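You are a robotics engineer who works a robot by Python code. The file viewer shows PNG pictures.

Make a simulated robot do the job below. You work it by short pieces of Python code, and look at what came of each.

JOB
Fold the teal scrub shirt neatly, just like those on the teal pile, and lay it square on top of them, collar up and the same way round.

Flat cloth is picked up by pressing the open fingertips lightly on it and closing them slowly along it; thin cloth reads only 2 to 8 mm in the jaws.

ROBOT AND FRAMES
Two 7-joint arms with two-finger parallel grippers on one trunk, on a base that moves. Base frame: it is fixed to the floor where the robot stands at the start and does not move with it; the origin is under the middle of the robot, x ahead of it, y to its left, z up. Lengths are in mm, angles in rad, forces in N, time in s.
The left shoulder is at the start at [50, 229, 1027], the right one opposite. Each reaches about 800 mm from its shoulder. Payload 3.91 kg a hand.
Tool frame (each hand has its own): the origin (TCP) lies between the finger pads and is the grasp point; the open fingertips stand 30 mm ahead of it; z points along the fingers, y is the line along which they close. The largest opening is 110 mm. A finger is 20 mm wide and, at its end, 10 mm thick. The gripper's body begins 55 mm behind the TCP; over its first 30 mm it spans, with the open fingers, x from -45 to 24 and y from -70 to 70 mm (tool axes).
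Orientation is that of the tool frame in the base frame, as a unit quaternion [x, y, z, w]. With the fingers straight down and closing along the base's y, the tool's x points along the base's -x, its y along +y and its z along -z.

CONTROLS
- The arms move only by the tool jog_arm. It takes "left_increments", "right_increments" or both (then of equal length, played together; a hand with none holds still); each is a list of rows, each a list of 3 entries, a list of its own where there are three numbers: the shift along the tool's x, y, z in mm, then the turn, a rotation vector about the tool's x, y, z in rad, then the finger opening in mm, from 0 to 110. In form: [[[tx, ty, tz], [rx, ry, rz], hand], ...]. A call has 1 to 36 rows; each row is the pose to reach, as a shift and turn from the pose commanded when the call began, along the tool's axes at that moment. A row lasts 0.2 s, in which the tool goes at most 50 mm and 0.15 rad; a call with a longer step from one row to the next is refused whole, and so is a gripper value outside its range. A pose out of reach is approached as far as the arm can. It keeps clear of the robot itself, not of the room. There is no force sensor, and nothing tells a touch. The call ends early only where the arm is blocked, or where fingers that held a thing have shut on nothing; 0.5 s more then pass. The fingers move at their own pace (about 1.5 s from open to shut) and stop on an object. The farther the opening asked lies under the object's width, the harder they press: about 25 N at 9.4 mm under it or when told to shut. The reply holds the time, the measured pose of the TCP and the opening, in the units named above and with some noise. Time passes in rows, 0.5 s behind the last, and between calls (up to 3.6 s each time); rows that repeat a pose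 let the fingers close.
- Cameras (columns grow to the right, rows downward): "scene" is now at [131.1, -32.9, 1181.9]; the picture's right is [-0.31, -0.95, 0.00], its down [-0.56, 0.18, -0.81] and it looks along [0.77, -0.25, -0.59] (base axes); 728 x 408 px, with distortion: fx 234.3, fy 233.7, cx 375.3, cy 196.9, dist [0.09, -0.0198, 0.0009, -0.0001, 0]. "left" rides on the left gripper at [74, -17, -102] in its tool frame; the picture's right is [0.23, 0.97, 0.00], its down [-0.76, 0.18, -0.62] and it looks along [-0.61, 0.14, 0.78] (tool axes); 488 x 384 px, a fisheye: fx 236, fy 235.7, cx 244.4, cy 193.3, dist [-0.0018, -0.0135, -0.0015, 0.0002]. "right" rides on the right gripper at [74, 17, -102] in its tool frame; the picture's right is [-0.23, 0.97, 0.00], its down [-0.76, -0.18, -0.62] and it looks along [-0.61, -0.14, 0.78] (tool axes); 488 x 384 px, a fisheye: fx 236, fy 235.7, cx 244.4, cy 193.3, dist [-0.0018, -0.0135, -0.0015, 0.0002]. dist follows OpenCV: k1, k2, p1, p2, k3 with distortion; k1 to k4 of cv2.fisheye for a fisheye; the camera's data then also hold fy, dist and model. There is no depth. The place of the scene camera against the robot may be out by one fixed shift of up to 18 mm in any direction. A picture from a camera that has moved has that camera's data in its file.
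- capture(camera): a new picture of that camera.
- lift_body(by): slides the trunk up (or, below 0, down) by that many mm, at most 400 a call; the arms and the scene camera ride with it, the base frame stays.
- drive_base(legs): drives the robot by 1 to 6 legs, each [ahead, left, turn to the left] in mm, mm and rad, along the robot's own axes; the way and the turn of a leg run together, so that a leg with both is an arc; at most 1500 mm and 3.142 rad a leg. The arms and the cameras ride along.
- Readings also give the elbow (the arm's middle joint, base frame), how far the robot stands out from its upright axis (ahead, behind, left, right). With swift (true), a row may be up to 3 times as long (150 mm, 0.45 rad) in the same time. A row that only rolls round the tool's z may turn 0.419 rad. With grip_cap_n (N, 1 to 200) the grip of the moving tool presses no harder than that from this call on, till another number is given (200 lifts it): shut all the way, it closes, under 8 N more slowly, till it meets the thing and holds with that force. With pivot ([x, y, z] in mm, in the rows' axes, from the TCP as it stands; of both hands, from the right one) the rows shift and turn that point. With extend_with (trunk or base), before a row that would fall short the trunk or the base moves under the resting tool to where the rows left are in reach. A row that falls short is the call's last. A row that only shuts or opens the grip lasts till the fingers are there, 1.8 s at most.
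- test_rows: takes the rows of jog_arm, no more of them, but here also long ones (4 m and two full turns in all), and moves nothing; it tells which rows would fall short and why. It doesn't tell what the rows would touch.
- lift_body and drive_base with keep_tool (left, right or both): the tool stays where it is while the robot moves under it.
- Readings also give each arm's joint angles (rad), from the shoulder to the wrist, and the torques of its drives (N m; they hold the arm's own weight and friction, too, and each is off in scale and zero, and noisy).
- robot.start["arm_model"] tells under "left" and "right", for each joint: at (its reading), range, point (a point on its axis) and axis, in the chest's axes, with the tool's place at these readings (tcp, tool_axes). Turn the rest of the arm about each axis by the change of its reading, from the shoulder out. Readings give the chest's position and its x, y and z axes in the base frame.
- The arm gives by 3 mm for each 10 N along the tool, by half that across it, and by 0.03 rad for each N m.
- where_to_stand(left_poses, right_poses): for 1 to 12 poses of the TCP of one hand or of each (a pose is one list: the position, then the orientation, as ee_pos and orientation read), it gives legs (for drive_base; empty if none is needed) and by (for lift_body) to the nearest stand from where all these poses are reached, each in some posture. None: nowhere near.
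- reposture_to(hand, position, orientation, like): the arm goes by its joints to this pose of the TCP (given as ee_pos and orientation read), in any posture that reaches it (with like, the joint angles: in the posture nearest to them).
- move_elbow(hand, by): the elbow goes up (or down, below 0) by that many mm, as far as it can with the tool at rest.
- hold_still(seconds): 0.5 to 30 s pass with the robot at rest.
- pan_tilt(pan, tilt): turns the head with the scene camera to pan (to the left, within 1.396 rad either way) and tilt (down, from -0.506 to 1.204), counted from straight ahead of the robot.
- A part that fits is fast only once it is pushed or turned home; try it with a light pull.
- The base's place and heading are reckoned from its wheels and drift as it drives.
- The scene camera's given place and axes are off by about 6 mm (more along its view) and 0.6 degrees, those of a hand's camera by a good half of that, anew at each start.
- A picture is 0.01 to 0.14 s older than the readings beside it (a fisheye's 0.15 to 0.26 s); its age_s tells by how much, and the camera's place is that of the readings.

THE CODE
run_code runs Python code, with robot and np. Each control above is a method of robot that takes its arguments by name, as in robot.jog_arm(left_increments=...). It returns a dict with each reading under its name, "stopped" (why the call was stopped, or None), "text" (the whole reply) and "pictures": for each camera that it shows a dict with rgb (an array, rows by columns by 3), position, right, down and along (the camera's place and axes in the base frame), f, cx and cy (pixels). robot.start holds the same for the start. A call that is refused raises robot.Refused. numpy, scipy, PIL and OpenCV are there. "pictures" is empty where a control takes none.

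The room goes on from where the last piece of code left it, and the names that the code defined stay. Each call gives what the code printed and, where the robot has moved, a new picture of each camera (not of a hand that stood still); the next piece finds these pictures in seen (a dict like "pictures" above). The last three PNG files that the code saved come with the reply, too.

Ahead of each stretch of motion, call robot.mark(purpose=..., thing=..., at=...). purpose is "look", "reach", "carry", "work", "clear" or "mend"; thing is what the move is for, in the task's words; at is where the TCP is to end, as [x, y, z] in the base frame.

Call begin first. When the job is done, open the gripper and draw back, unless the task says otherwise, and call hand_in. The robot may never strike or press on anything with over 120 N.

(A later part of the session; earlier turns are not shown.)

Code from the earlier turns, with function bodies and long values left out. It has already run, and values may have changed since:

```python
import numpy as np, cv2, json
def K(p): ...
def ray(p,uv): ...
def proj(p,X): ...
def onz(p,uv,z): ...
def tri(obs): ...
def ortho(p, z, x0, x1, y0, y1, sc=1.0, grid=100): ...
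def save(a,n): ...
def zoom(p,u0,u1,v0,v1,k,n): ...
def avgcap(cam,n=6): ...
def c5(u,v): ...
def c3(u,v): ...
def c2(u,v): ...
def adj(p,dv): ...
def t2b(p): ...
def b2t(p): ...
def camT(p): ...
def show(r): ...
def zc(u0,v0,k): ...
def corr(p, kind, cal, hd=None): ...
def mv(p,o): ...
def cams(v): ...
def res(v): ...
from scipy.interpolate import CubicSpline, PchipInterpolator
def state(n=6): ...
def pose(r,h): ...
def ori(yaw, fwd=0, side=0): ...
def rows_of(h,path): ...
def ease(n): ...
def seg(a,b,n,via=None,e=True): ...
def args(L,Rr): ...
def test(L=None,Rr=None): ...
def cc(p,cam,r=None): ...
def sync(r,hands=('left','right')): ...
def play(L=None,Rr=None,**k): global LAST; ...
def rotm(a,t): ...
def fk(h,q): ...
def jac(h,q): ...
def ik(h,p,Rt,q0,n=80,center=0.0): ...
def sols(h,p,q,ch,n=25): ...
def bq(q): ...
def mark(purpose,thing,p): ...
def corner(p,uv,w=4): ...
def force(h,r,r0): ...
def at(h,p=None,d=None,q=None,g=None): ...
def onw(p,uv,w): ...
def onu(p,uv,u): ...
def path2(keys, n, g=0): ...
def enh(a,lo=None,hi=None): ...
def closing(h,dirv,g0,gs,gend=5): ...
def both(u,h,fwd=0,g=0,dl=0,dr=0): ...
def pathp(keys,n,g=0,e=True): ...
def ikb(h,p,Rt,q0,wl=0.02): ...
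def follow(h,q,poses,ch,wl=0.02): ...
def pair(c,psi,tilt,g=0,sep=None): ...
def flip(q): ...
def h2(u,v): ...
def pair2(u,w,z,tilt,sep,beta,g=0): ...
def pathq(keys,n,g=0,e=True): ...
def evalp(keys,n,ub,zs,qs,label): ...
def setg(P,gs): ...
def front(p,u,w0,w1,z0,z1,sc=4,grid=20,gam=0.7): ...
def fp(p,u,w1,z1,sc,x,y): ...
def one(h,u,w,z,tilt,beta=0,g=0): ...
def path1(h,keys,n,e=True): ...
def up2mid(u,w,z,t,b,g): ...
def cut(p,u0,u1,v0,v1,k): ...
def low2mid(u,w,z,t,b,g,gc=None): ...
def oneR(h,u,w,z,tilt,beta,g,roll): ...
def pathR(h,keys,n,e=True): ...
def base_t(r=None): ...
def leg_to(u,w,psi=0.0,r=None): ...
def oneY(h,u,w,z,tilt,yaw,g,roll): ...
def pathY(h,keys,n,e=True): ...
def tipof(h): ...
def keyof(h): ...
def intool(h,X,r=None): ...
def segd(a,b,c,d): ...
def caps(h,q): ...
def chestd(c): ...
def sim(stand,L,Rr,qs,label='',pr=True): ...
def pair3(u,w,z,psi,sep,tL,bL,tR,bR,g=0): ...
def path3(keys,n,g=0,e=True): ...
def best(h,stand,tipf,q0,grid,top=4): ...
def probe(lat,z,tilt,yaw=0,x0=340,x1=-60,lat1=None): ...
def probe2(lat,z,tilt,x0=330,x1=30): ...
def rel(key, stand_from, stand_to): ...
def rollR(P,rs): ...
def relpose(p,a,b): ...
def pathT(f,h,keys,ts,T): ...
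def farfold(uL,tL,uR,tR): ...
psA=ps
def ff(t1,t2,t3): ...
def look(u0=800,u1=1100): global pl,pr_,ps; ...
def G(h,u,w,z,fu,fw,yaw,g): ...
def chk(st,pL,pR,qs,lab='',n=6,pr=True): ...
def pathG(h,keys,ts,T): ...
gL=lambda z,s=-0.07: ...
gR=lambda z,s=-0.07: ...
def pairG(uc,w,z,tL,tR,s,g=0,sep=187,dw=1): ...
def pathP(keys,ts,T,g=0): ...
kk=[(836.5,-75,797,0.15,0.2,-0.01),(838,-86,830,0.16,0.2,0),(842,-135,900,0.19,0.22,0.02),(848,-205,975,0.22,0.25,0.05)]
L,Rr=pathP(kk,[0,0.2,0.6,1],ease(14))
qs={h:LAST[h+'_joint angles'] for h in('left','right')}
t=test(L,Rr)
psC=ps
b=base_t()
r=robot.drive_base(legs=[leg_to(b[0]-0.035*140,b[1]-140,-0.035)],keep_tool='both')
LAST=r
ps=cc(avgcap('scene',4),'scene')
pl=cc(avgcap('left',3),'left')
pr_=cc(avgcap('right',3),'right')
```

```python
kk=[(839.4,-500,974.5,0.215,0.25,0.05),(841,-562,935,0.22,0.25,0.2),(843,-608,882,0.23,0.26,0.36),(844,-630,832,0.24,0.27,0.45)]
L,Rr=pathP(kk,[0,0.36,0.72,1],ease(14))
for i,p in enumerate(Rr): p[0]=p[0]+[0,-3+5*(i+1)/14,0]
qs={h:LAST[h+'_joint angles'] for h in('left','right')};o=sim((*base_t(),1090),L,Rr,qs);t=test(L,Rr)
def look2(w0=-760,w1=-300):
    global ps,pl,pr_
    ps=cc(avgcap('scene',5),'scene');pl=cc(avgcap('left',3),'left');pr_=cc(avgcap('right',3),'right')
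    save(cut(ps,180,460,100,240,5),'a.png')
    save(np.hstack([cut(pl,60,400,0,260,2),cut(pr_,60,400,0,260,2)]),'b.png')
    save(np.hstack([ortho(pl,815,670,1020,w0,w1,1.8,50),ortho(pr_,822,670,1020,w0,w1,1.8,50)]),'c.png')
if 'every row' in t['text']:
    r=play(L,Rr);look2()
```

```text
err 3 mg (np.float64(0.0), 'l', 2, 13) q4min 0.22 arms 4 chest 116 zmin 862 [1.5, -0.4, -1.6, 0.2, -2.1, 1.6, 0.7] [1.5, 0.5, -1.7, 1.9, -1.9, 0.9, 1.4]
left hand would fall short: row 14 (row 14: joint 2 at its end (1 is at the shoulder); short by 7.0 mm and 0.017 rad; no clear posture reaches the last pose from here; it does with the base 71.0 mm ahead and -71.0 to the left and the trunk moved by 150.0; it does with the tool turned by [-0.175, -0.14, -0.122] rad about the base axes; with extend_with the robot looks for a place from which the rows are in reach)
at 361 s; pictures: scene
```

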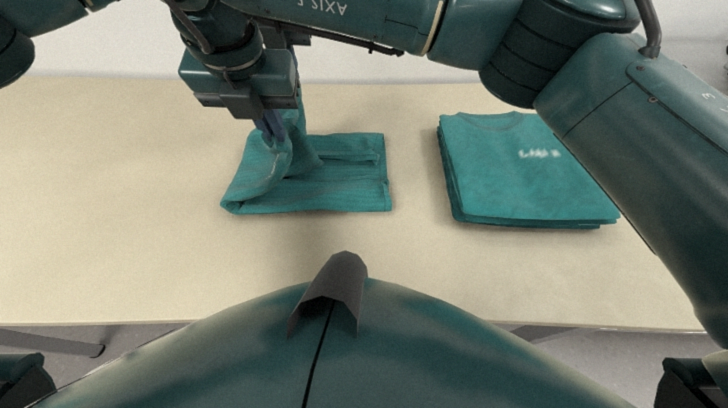

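```python
for tL,tR,s in((0.3,0.33,0.25),(0.35,0.38,0.3),(0.3,0.33,0.15)):
    kk=[(839.4,-500,974.5,0.215,0.25,0.05),(841,-562,935,0.25,0.28,s*0.5),(843,-608,882,tL-0.02,tR-0.02,s*0.8),(844,-630,832,tL,tR,s),(844,-690,822,tL,tR,0.0)]
    L,Rr=pathP(kk,[0,0.36,0.72,1,1.3],np.r_[ease(14),1.1,1.2,1.3])
    o=sim((*base_t(),1090),L,Rr,qs,str((tL,tR,s)));t=test(L,Rr)
```

```text
(0.3, 0.33, 0.25) err 0 mg (np.float64(0.28), 'r', 2, 0) q4min 0.75 arms 21 chest 138 zmin 874 [1.5, -0.1, -1.6, 0.8, -1.8, 1.3, 1.0] [1.6, 0.4, -1.8, 2.0, -1.9, 1.3, 1.6]
every row is in reach
(0.35, 0.38, 0.3) err 0 mg (np.float64(0.28), 'r', 2, 0) q4min 0.78 arms 17 chest 138 zmin 869 [1.5, -0.1, -1.7, 0.9, -1.9, 1.3, 1.0] [1.6, 0.4, -1.8, 2.0, -2.0, 1.3, 1.6]
every row is in reach
(0.3, 0.33, 0.15) err 0 mg (np.float64(0.27), 'r', 2, 0) q4min 0.77 arms 24 chest 137 zmin 874 [1.5, -0.1, -1.7, 0.8, -1.8, 1.3, 1.0] [1.7, 0.4, -1.8, 2.0, -1.9, 1.3, 1.6]
every row is in reach
at 361 s; pictures: scene
```

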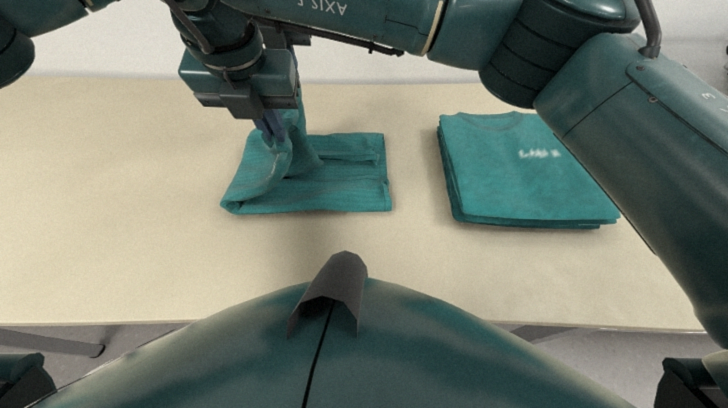

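```python
kk=[(839.4,-500,974.5,0.215,0.25,0.05),(841,-562,935,0.25,0.27,0.15),(843,-608,882,0.28,0.29,0.24),(844,-628,836,0.3,0.3,0.3)]
L,Rr=pathP(kk,[0,0.36,0.72,1],ease(14))
for i,p in enumerate(Rr): p[0]=p[0]+[0,-3+5*(i+1)/14,0]
t=test(L,Rr)
if 'every row' in t['text']:
    r=play(L,Rr);look2()
```

```text
every row is in reach
stopped None t 363.8 base [216.3, -674.4, -0.176] chest [214.5, -674.2, 1089.6] out [680.0, 300.0, 300.0, 390.0]
left [ 929.2 -636.7  862.9] z [ 0.28  0.3  -0.91] y [ 0.09 -0.96 -0.28] w 4.3 q [ 1.57 -0.13 -1.83  0.72 -1.79  1.46  0.98] el [ 670. -479. 1084.]
right [ 742.5 -634.   870.6] z [ 0.28  0.3  -0.91] y [ 0.09 -0.96 -0.28] w 5.0 q [ 1.38  0.43 -1.51  1.92 -2.    1.28  1.44] el [ 634. -986. 1034.]
at 364 s; pictures: scene, right, left, a.png, b.png, c.png
```

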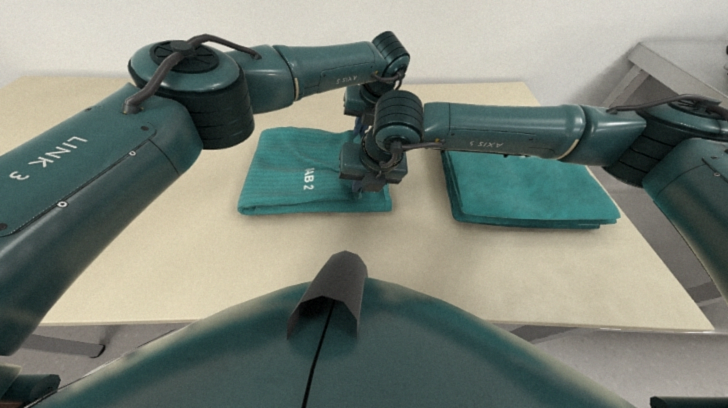

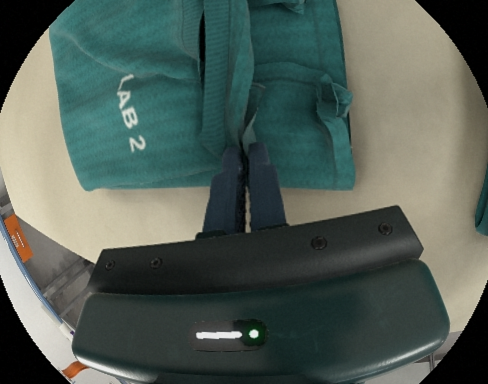

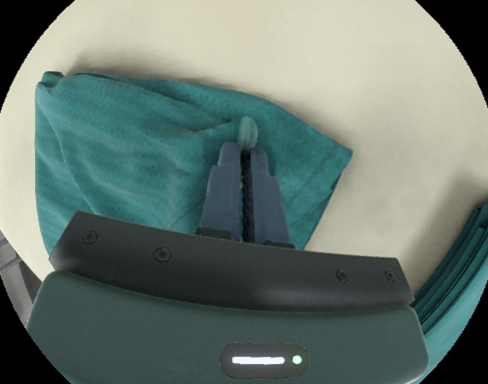

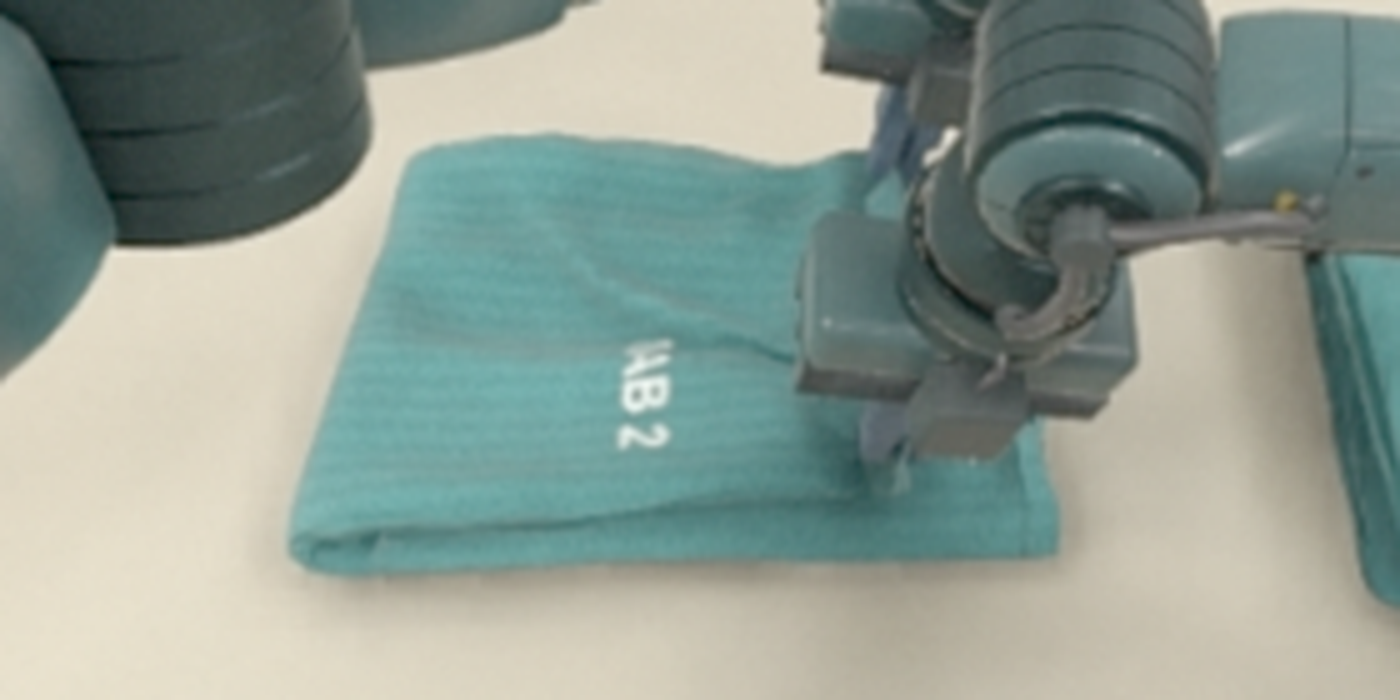

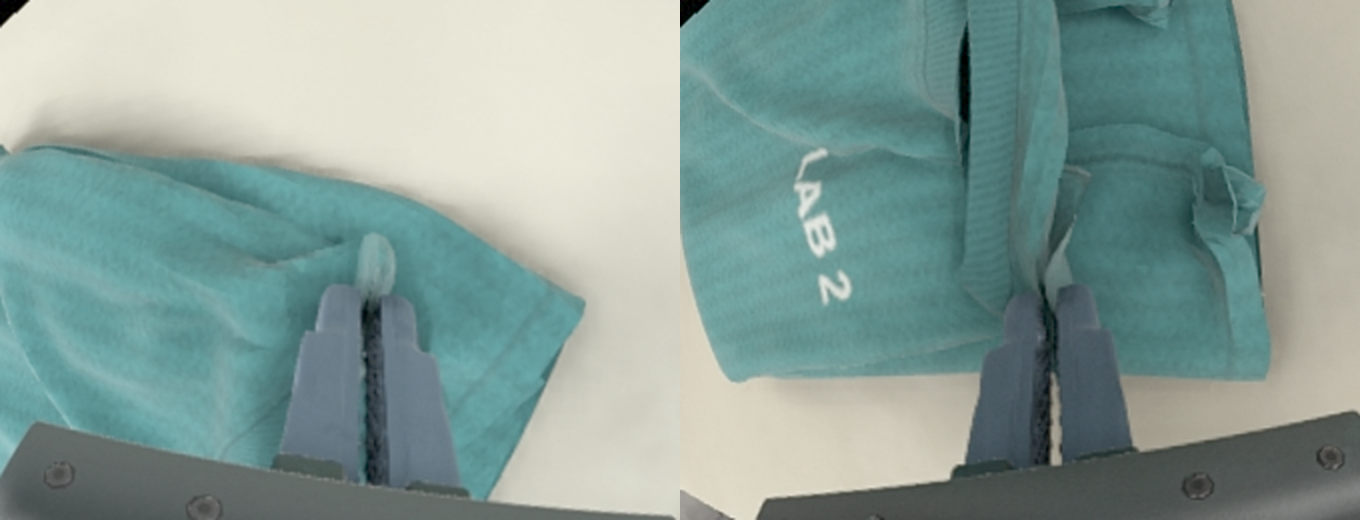

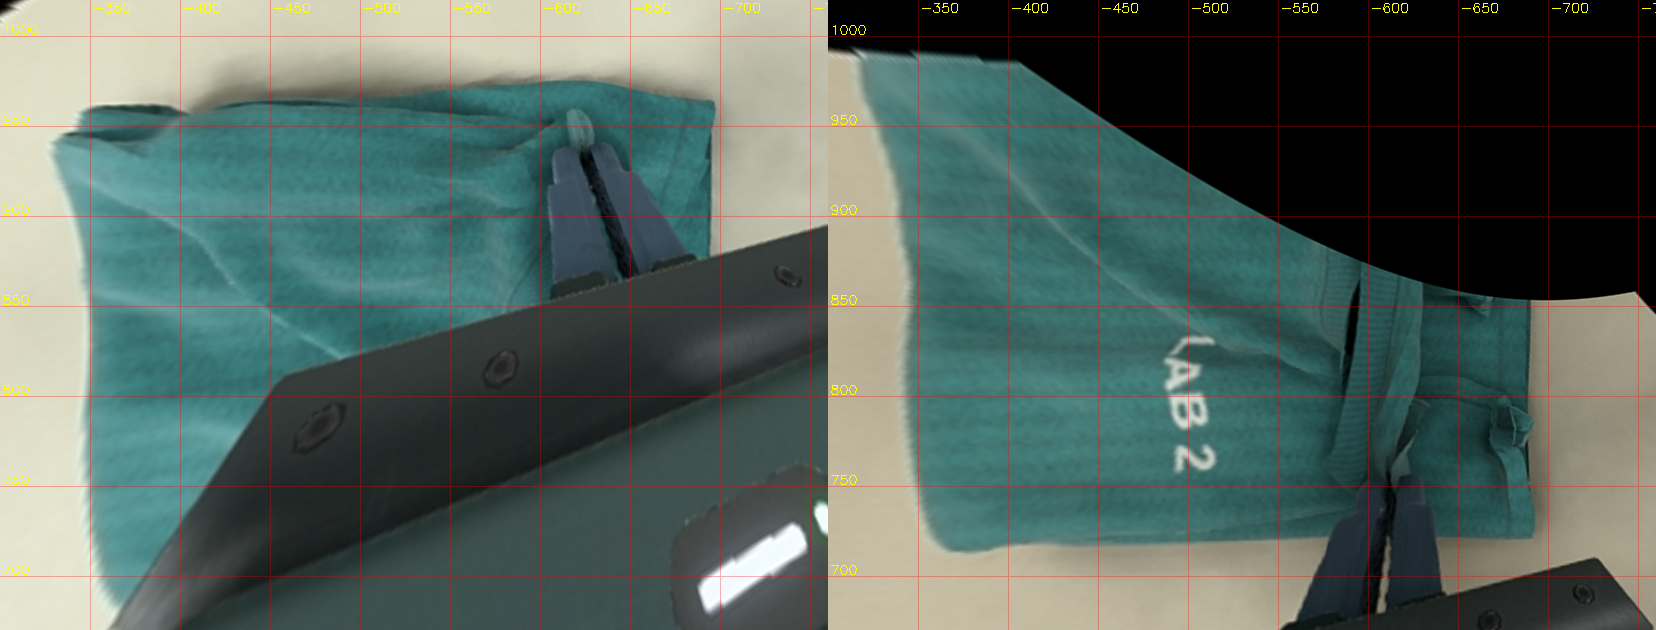

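```python
def pg(w,z,s,g,tl=0.3): 
    a,b=pairG(844,w,z,tl,tl,s,g,sep=189,dw=2);return a,b
P=[pg(-634,833,0.3,0),pg(-639,829,0.29,0),pg(-641,826,0.27,0)]
for g,s in((14,0.22),(26,0.14),(38,0.06),(46,0.0),(46,0.0)): P.append(pg(-641-(g-5)/2,827-np.sin(s)*(g-5)/2,s,g))
L=[p[0] for p in P];Rr=[p[1] for p in P]
t=test(L,Rr)
if 'every row' in t['text']:
    r=play(L,Rr);look2()
```

```text
every row is in reach
stopped None t 365.8 base [216.3, -674.4, -0.176] chest [214.4, -674.2, 1089.6] out [680.0, 300.0, 300.0, 360.0]
left [ 930.1 -662.4  855.1] z [ 0.3  -0.   -0.96] y [-0. -1.  0.] w 46.0 q [ 1.54  0.   -1.72  0.88 -1.74  1.25  0.97] el [ 676. -439. 1077.]
right [ 740.4 -659.3  863.4] z [ 0.3   0.   -0.95] y [ 0. -1. -0.] w 46.4 q [ 1.45  0.33 -1.59  1.87 -2.    1.53  1.52] el [ 648. -959. 1053.]
at 366 s; pictures: scene, right, left, a.png, b.png, c.png
```

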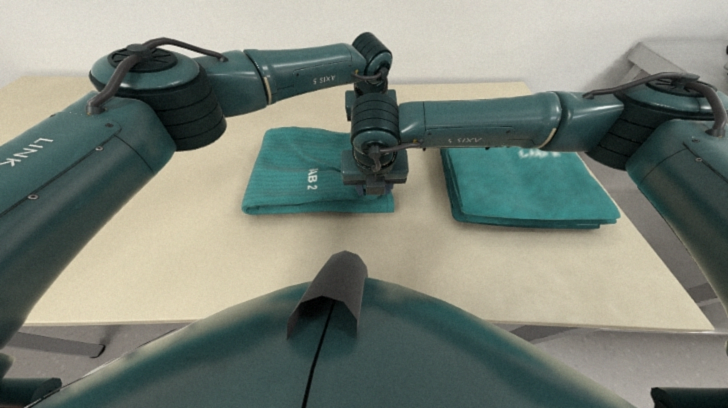

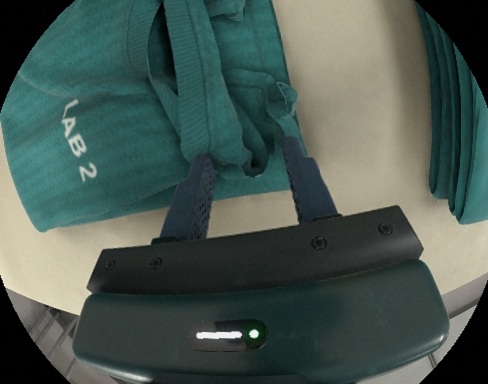

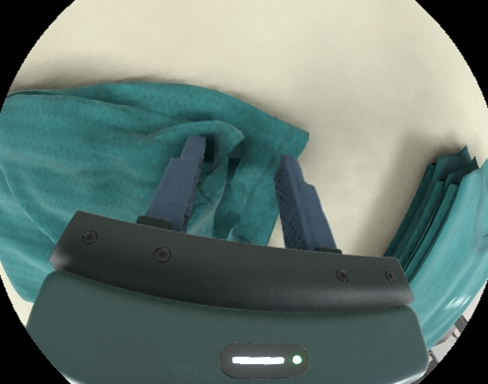

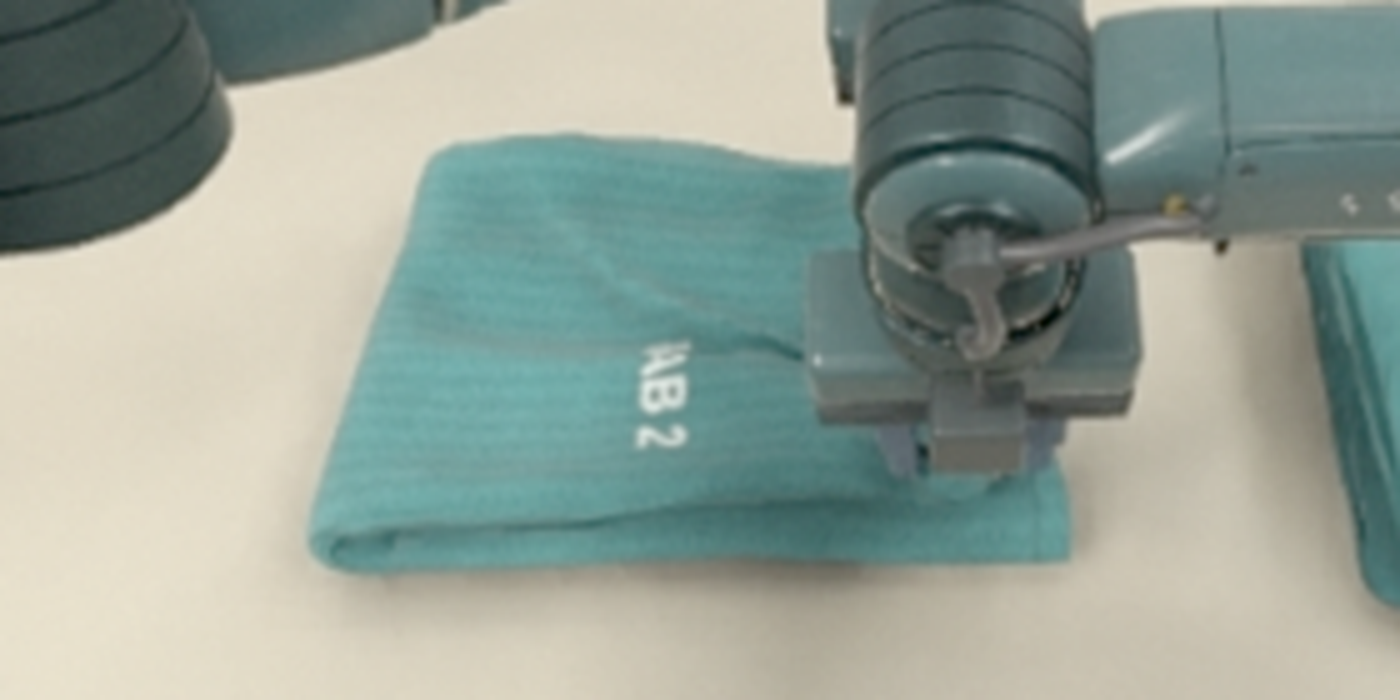

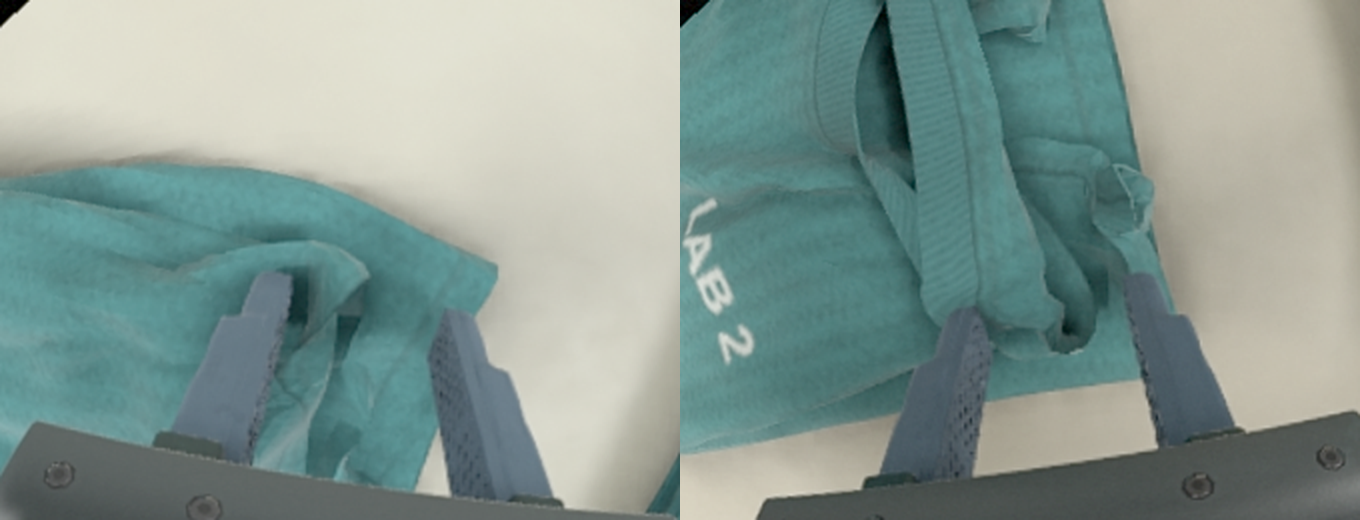

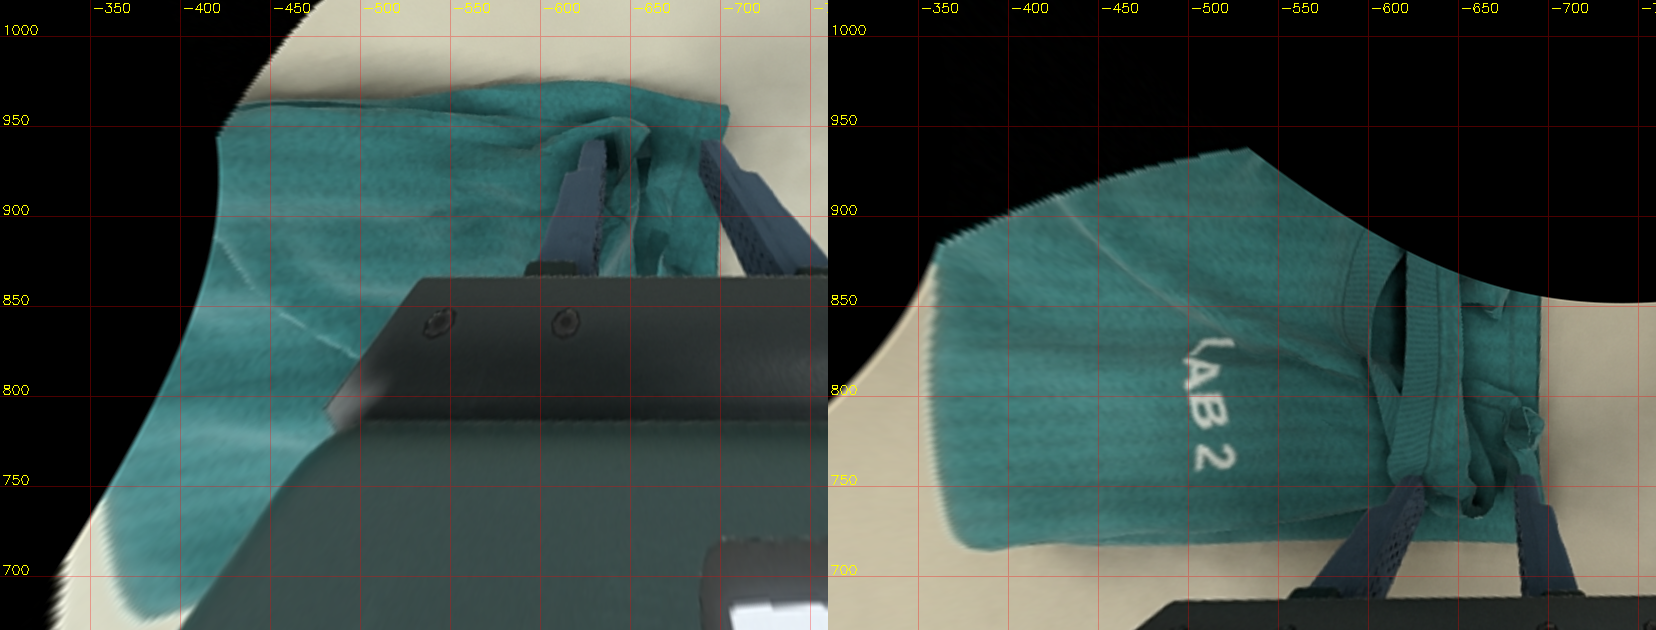

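```python
P=[pg(-666,830,-0.03,46),pg(-675,832,-0.06,46),pg(-686,833,-0.08,46),pg(-698,833,-0.08,46),pg(-709,834,-0.08,46),pg(-714,841,-0.06,46),pg(-712,852,-0.03,46)]
L=[p[0] for p in P];Rr=[p[1] for p in P]
t=test(L,Rr)
if 'every row' in t['text']:
    mark('work','teal scrub shirt: stroke the collar flat',L[-1][0])
    r=play(L,Rr);look2()
```

```text
every row is in reach
stopped None t 367.7 base [216.3, -674.4, -0.176] chest [214.8, -674.3, 1090.3] out [690.0, 300.0, 300.0, 410.0]
left [ 929.8 -711.6  880.7] z [ 0.3  -0.03 -0.95] y [-0.01 -1.    0.03] w 46.0 q [ 1.56 -0.16 -1.69  0.7  -1.71  1.28  0.92] el [ 667. -487. 1085.]
right [ 740.6 -708.9  888. ] z [ 0.3  -0.03 -0.95] y [-0.   -1.    0.03] w 46.4 q [ 1.51  0.47 -1.57  1.97 -1.94  1.57  1.47] el [ 632. -999. 1072.]
at 368 s; pictures: scene, right, left, a.png, b.png, c.png
```

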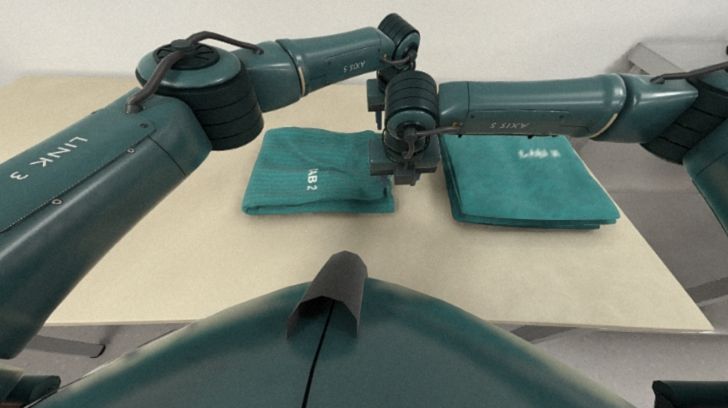

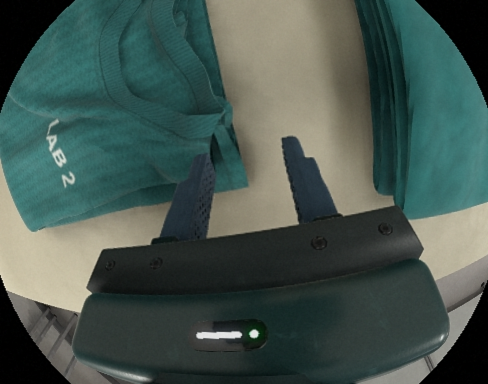

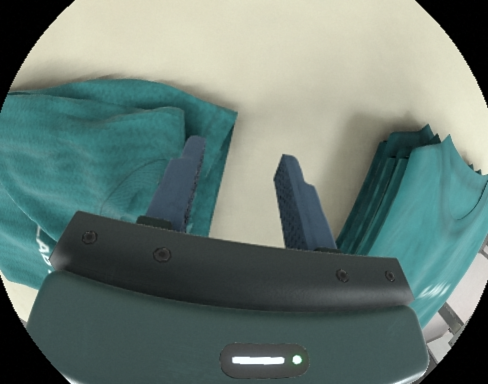

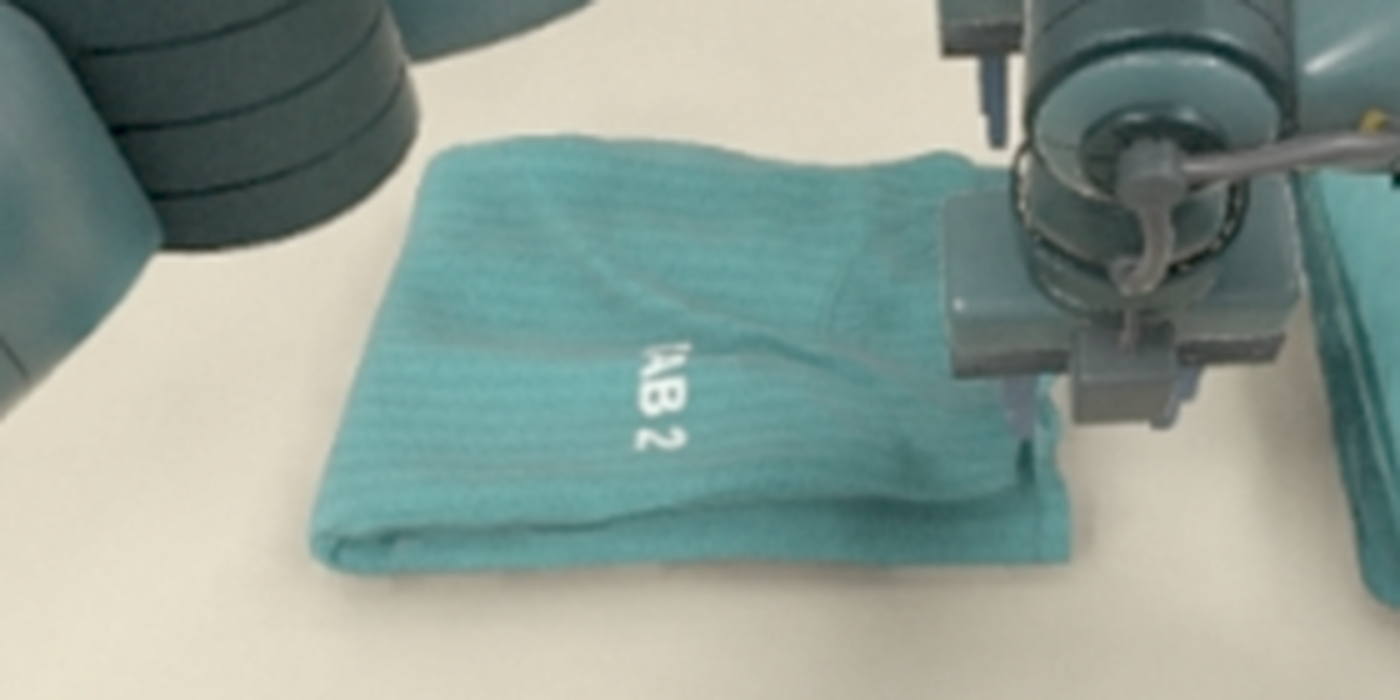

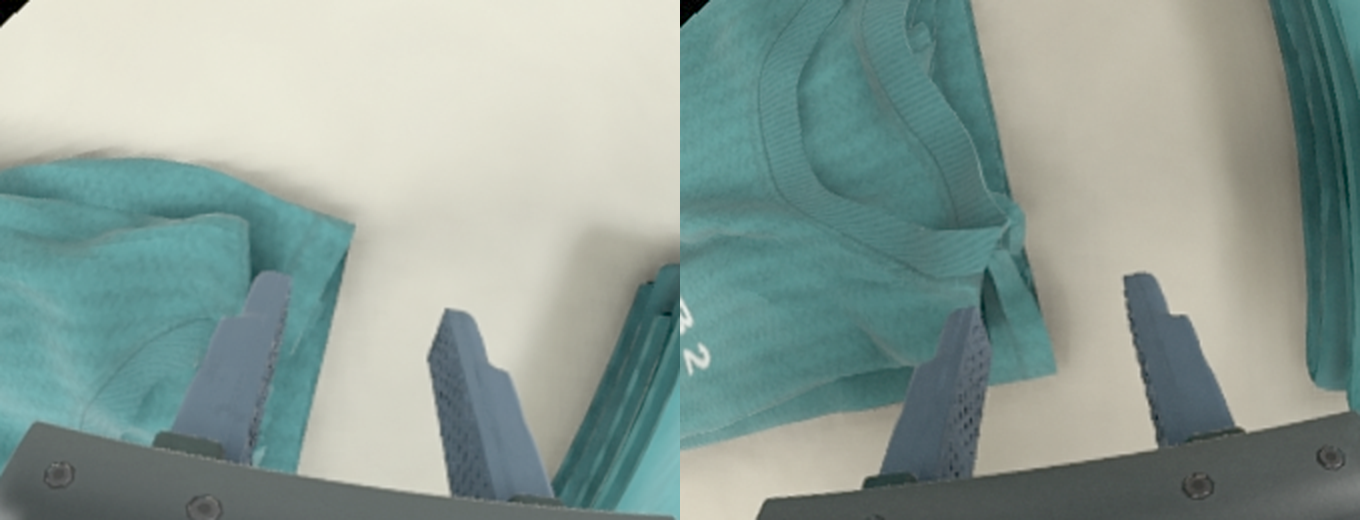

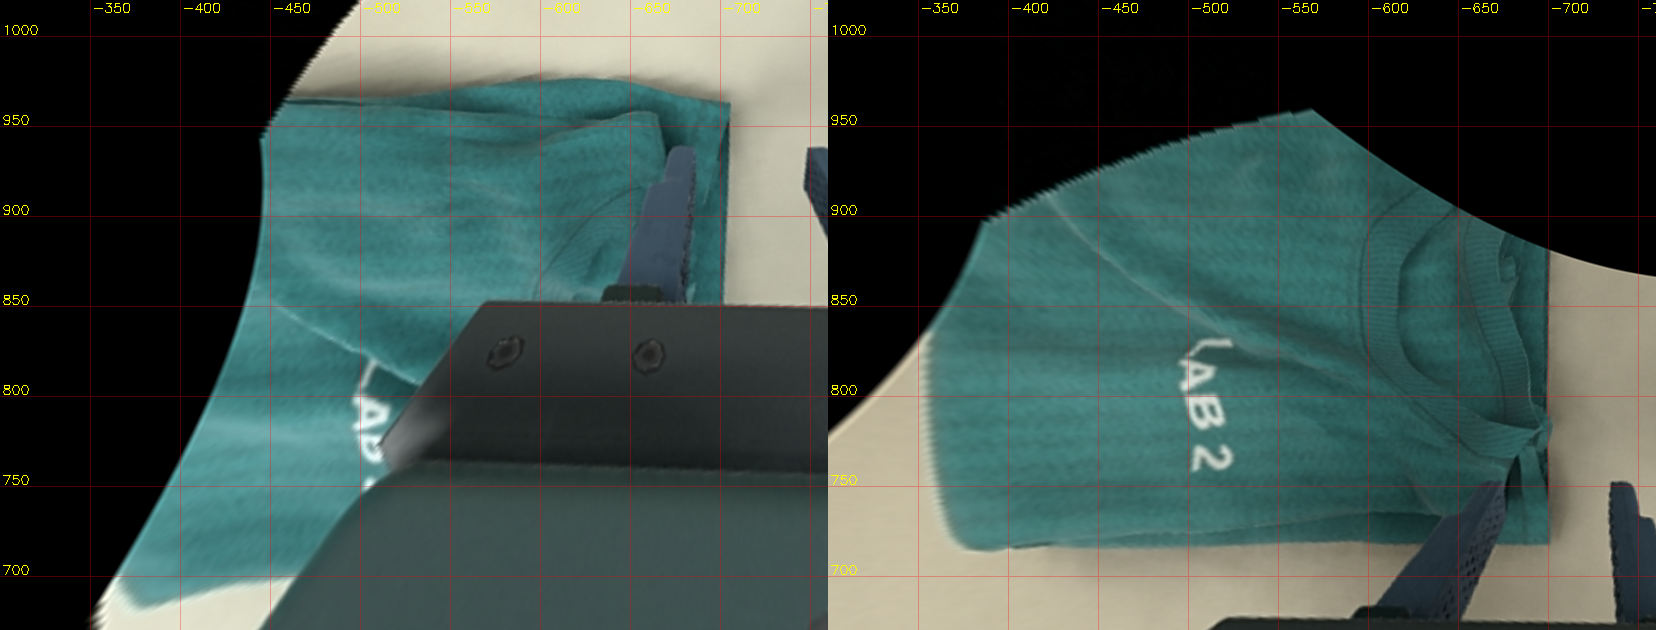

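```python
print('leg foot',onz(psA,[[531,321]],0), onz(ps,[[100,353]],0))
ps=cc(avgcap('scene',10),'scene')
save(np.hstack([ortho(psC,848,600,1060,-1160,-760,1.9,50),ortho(ps,848,600,1060,-1160,-760,1.9,50)]),'a.png')
save(np.hstack([ortho(pl,848,600,1060,-1160,-760,1.9,50),ortho(pr_,855,600,1060,-1160,-760,1.9,50)]),'b.png')
save(np.vstack([cut(ps,364,728,230,408,4),cut(psA,364,728,230,408,4)]),'c.png')
```

```text
leg foot [[  530.88  -1117.126     0.   ]] [[591.615 480.977   0.   ]]
at 368 s; pictures: a.png, b.png, c.png
```

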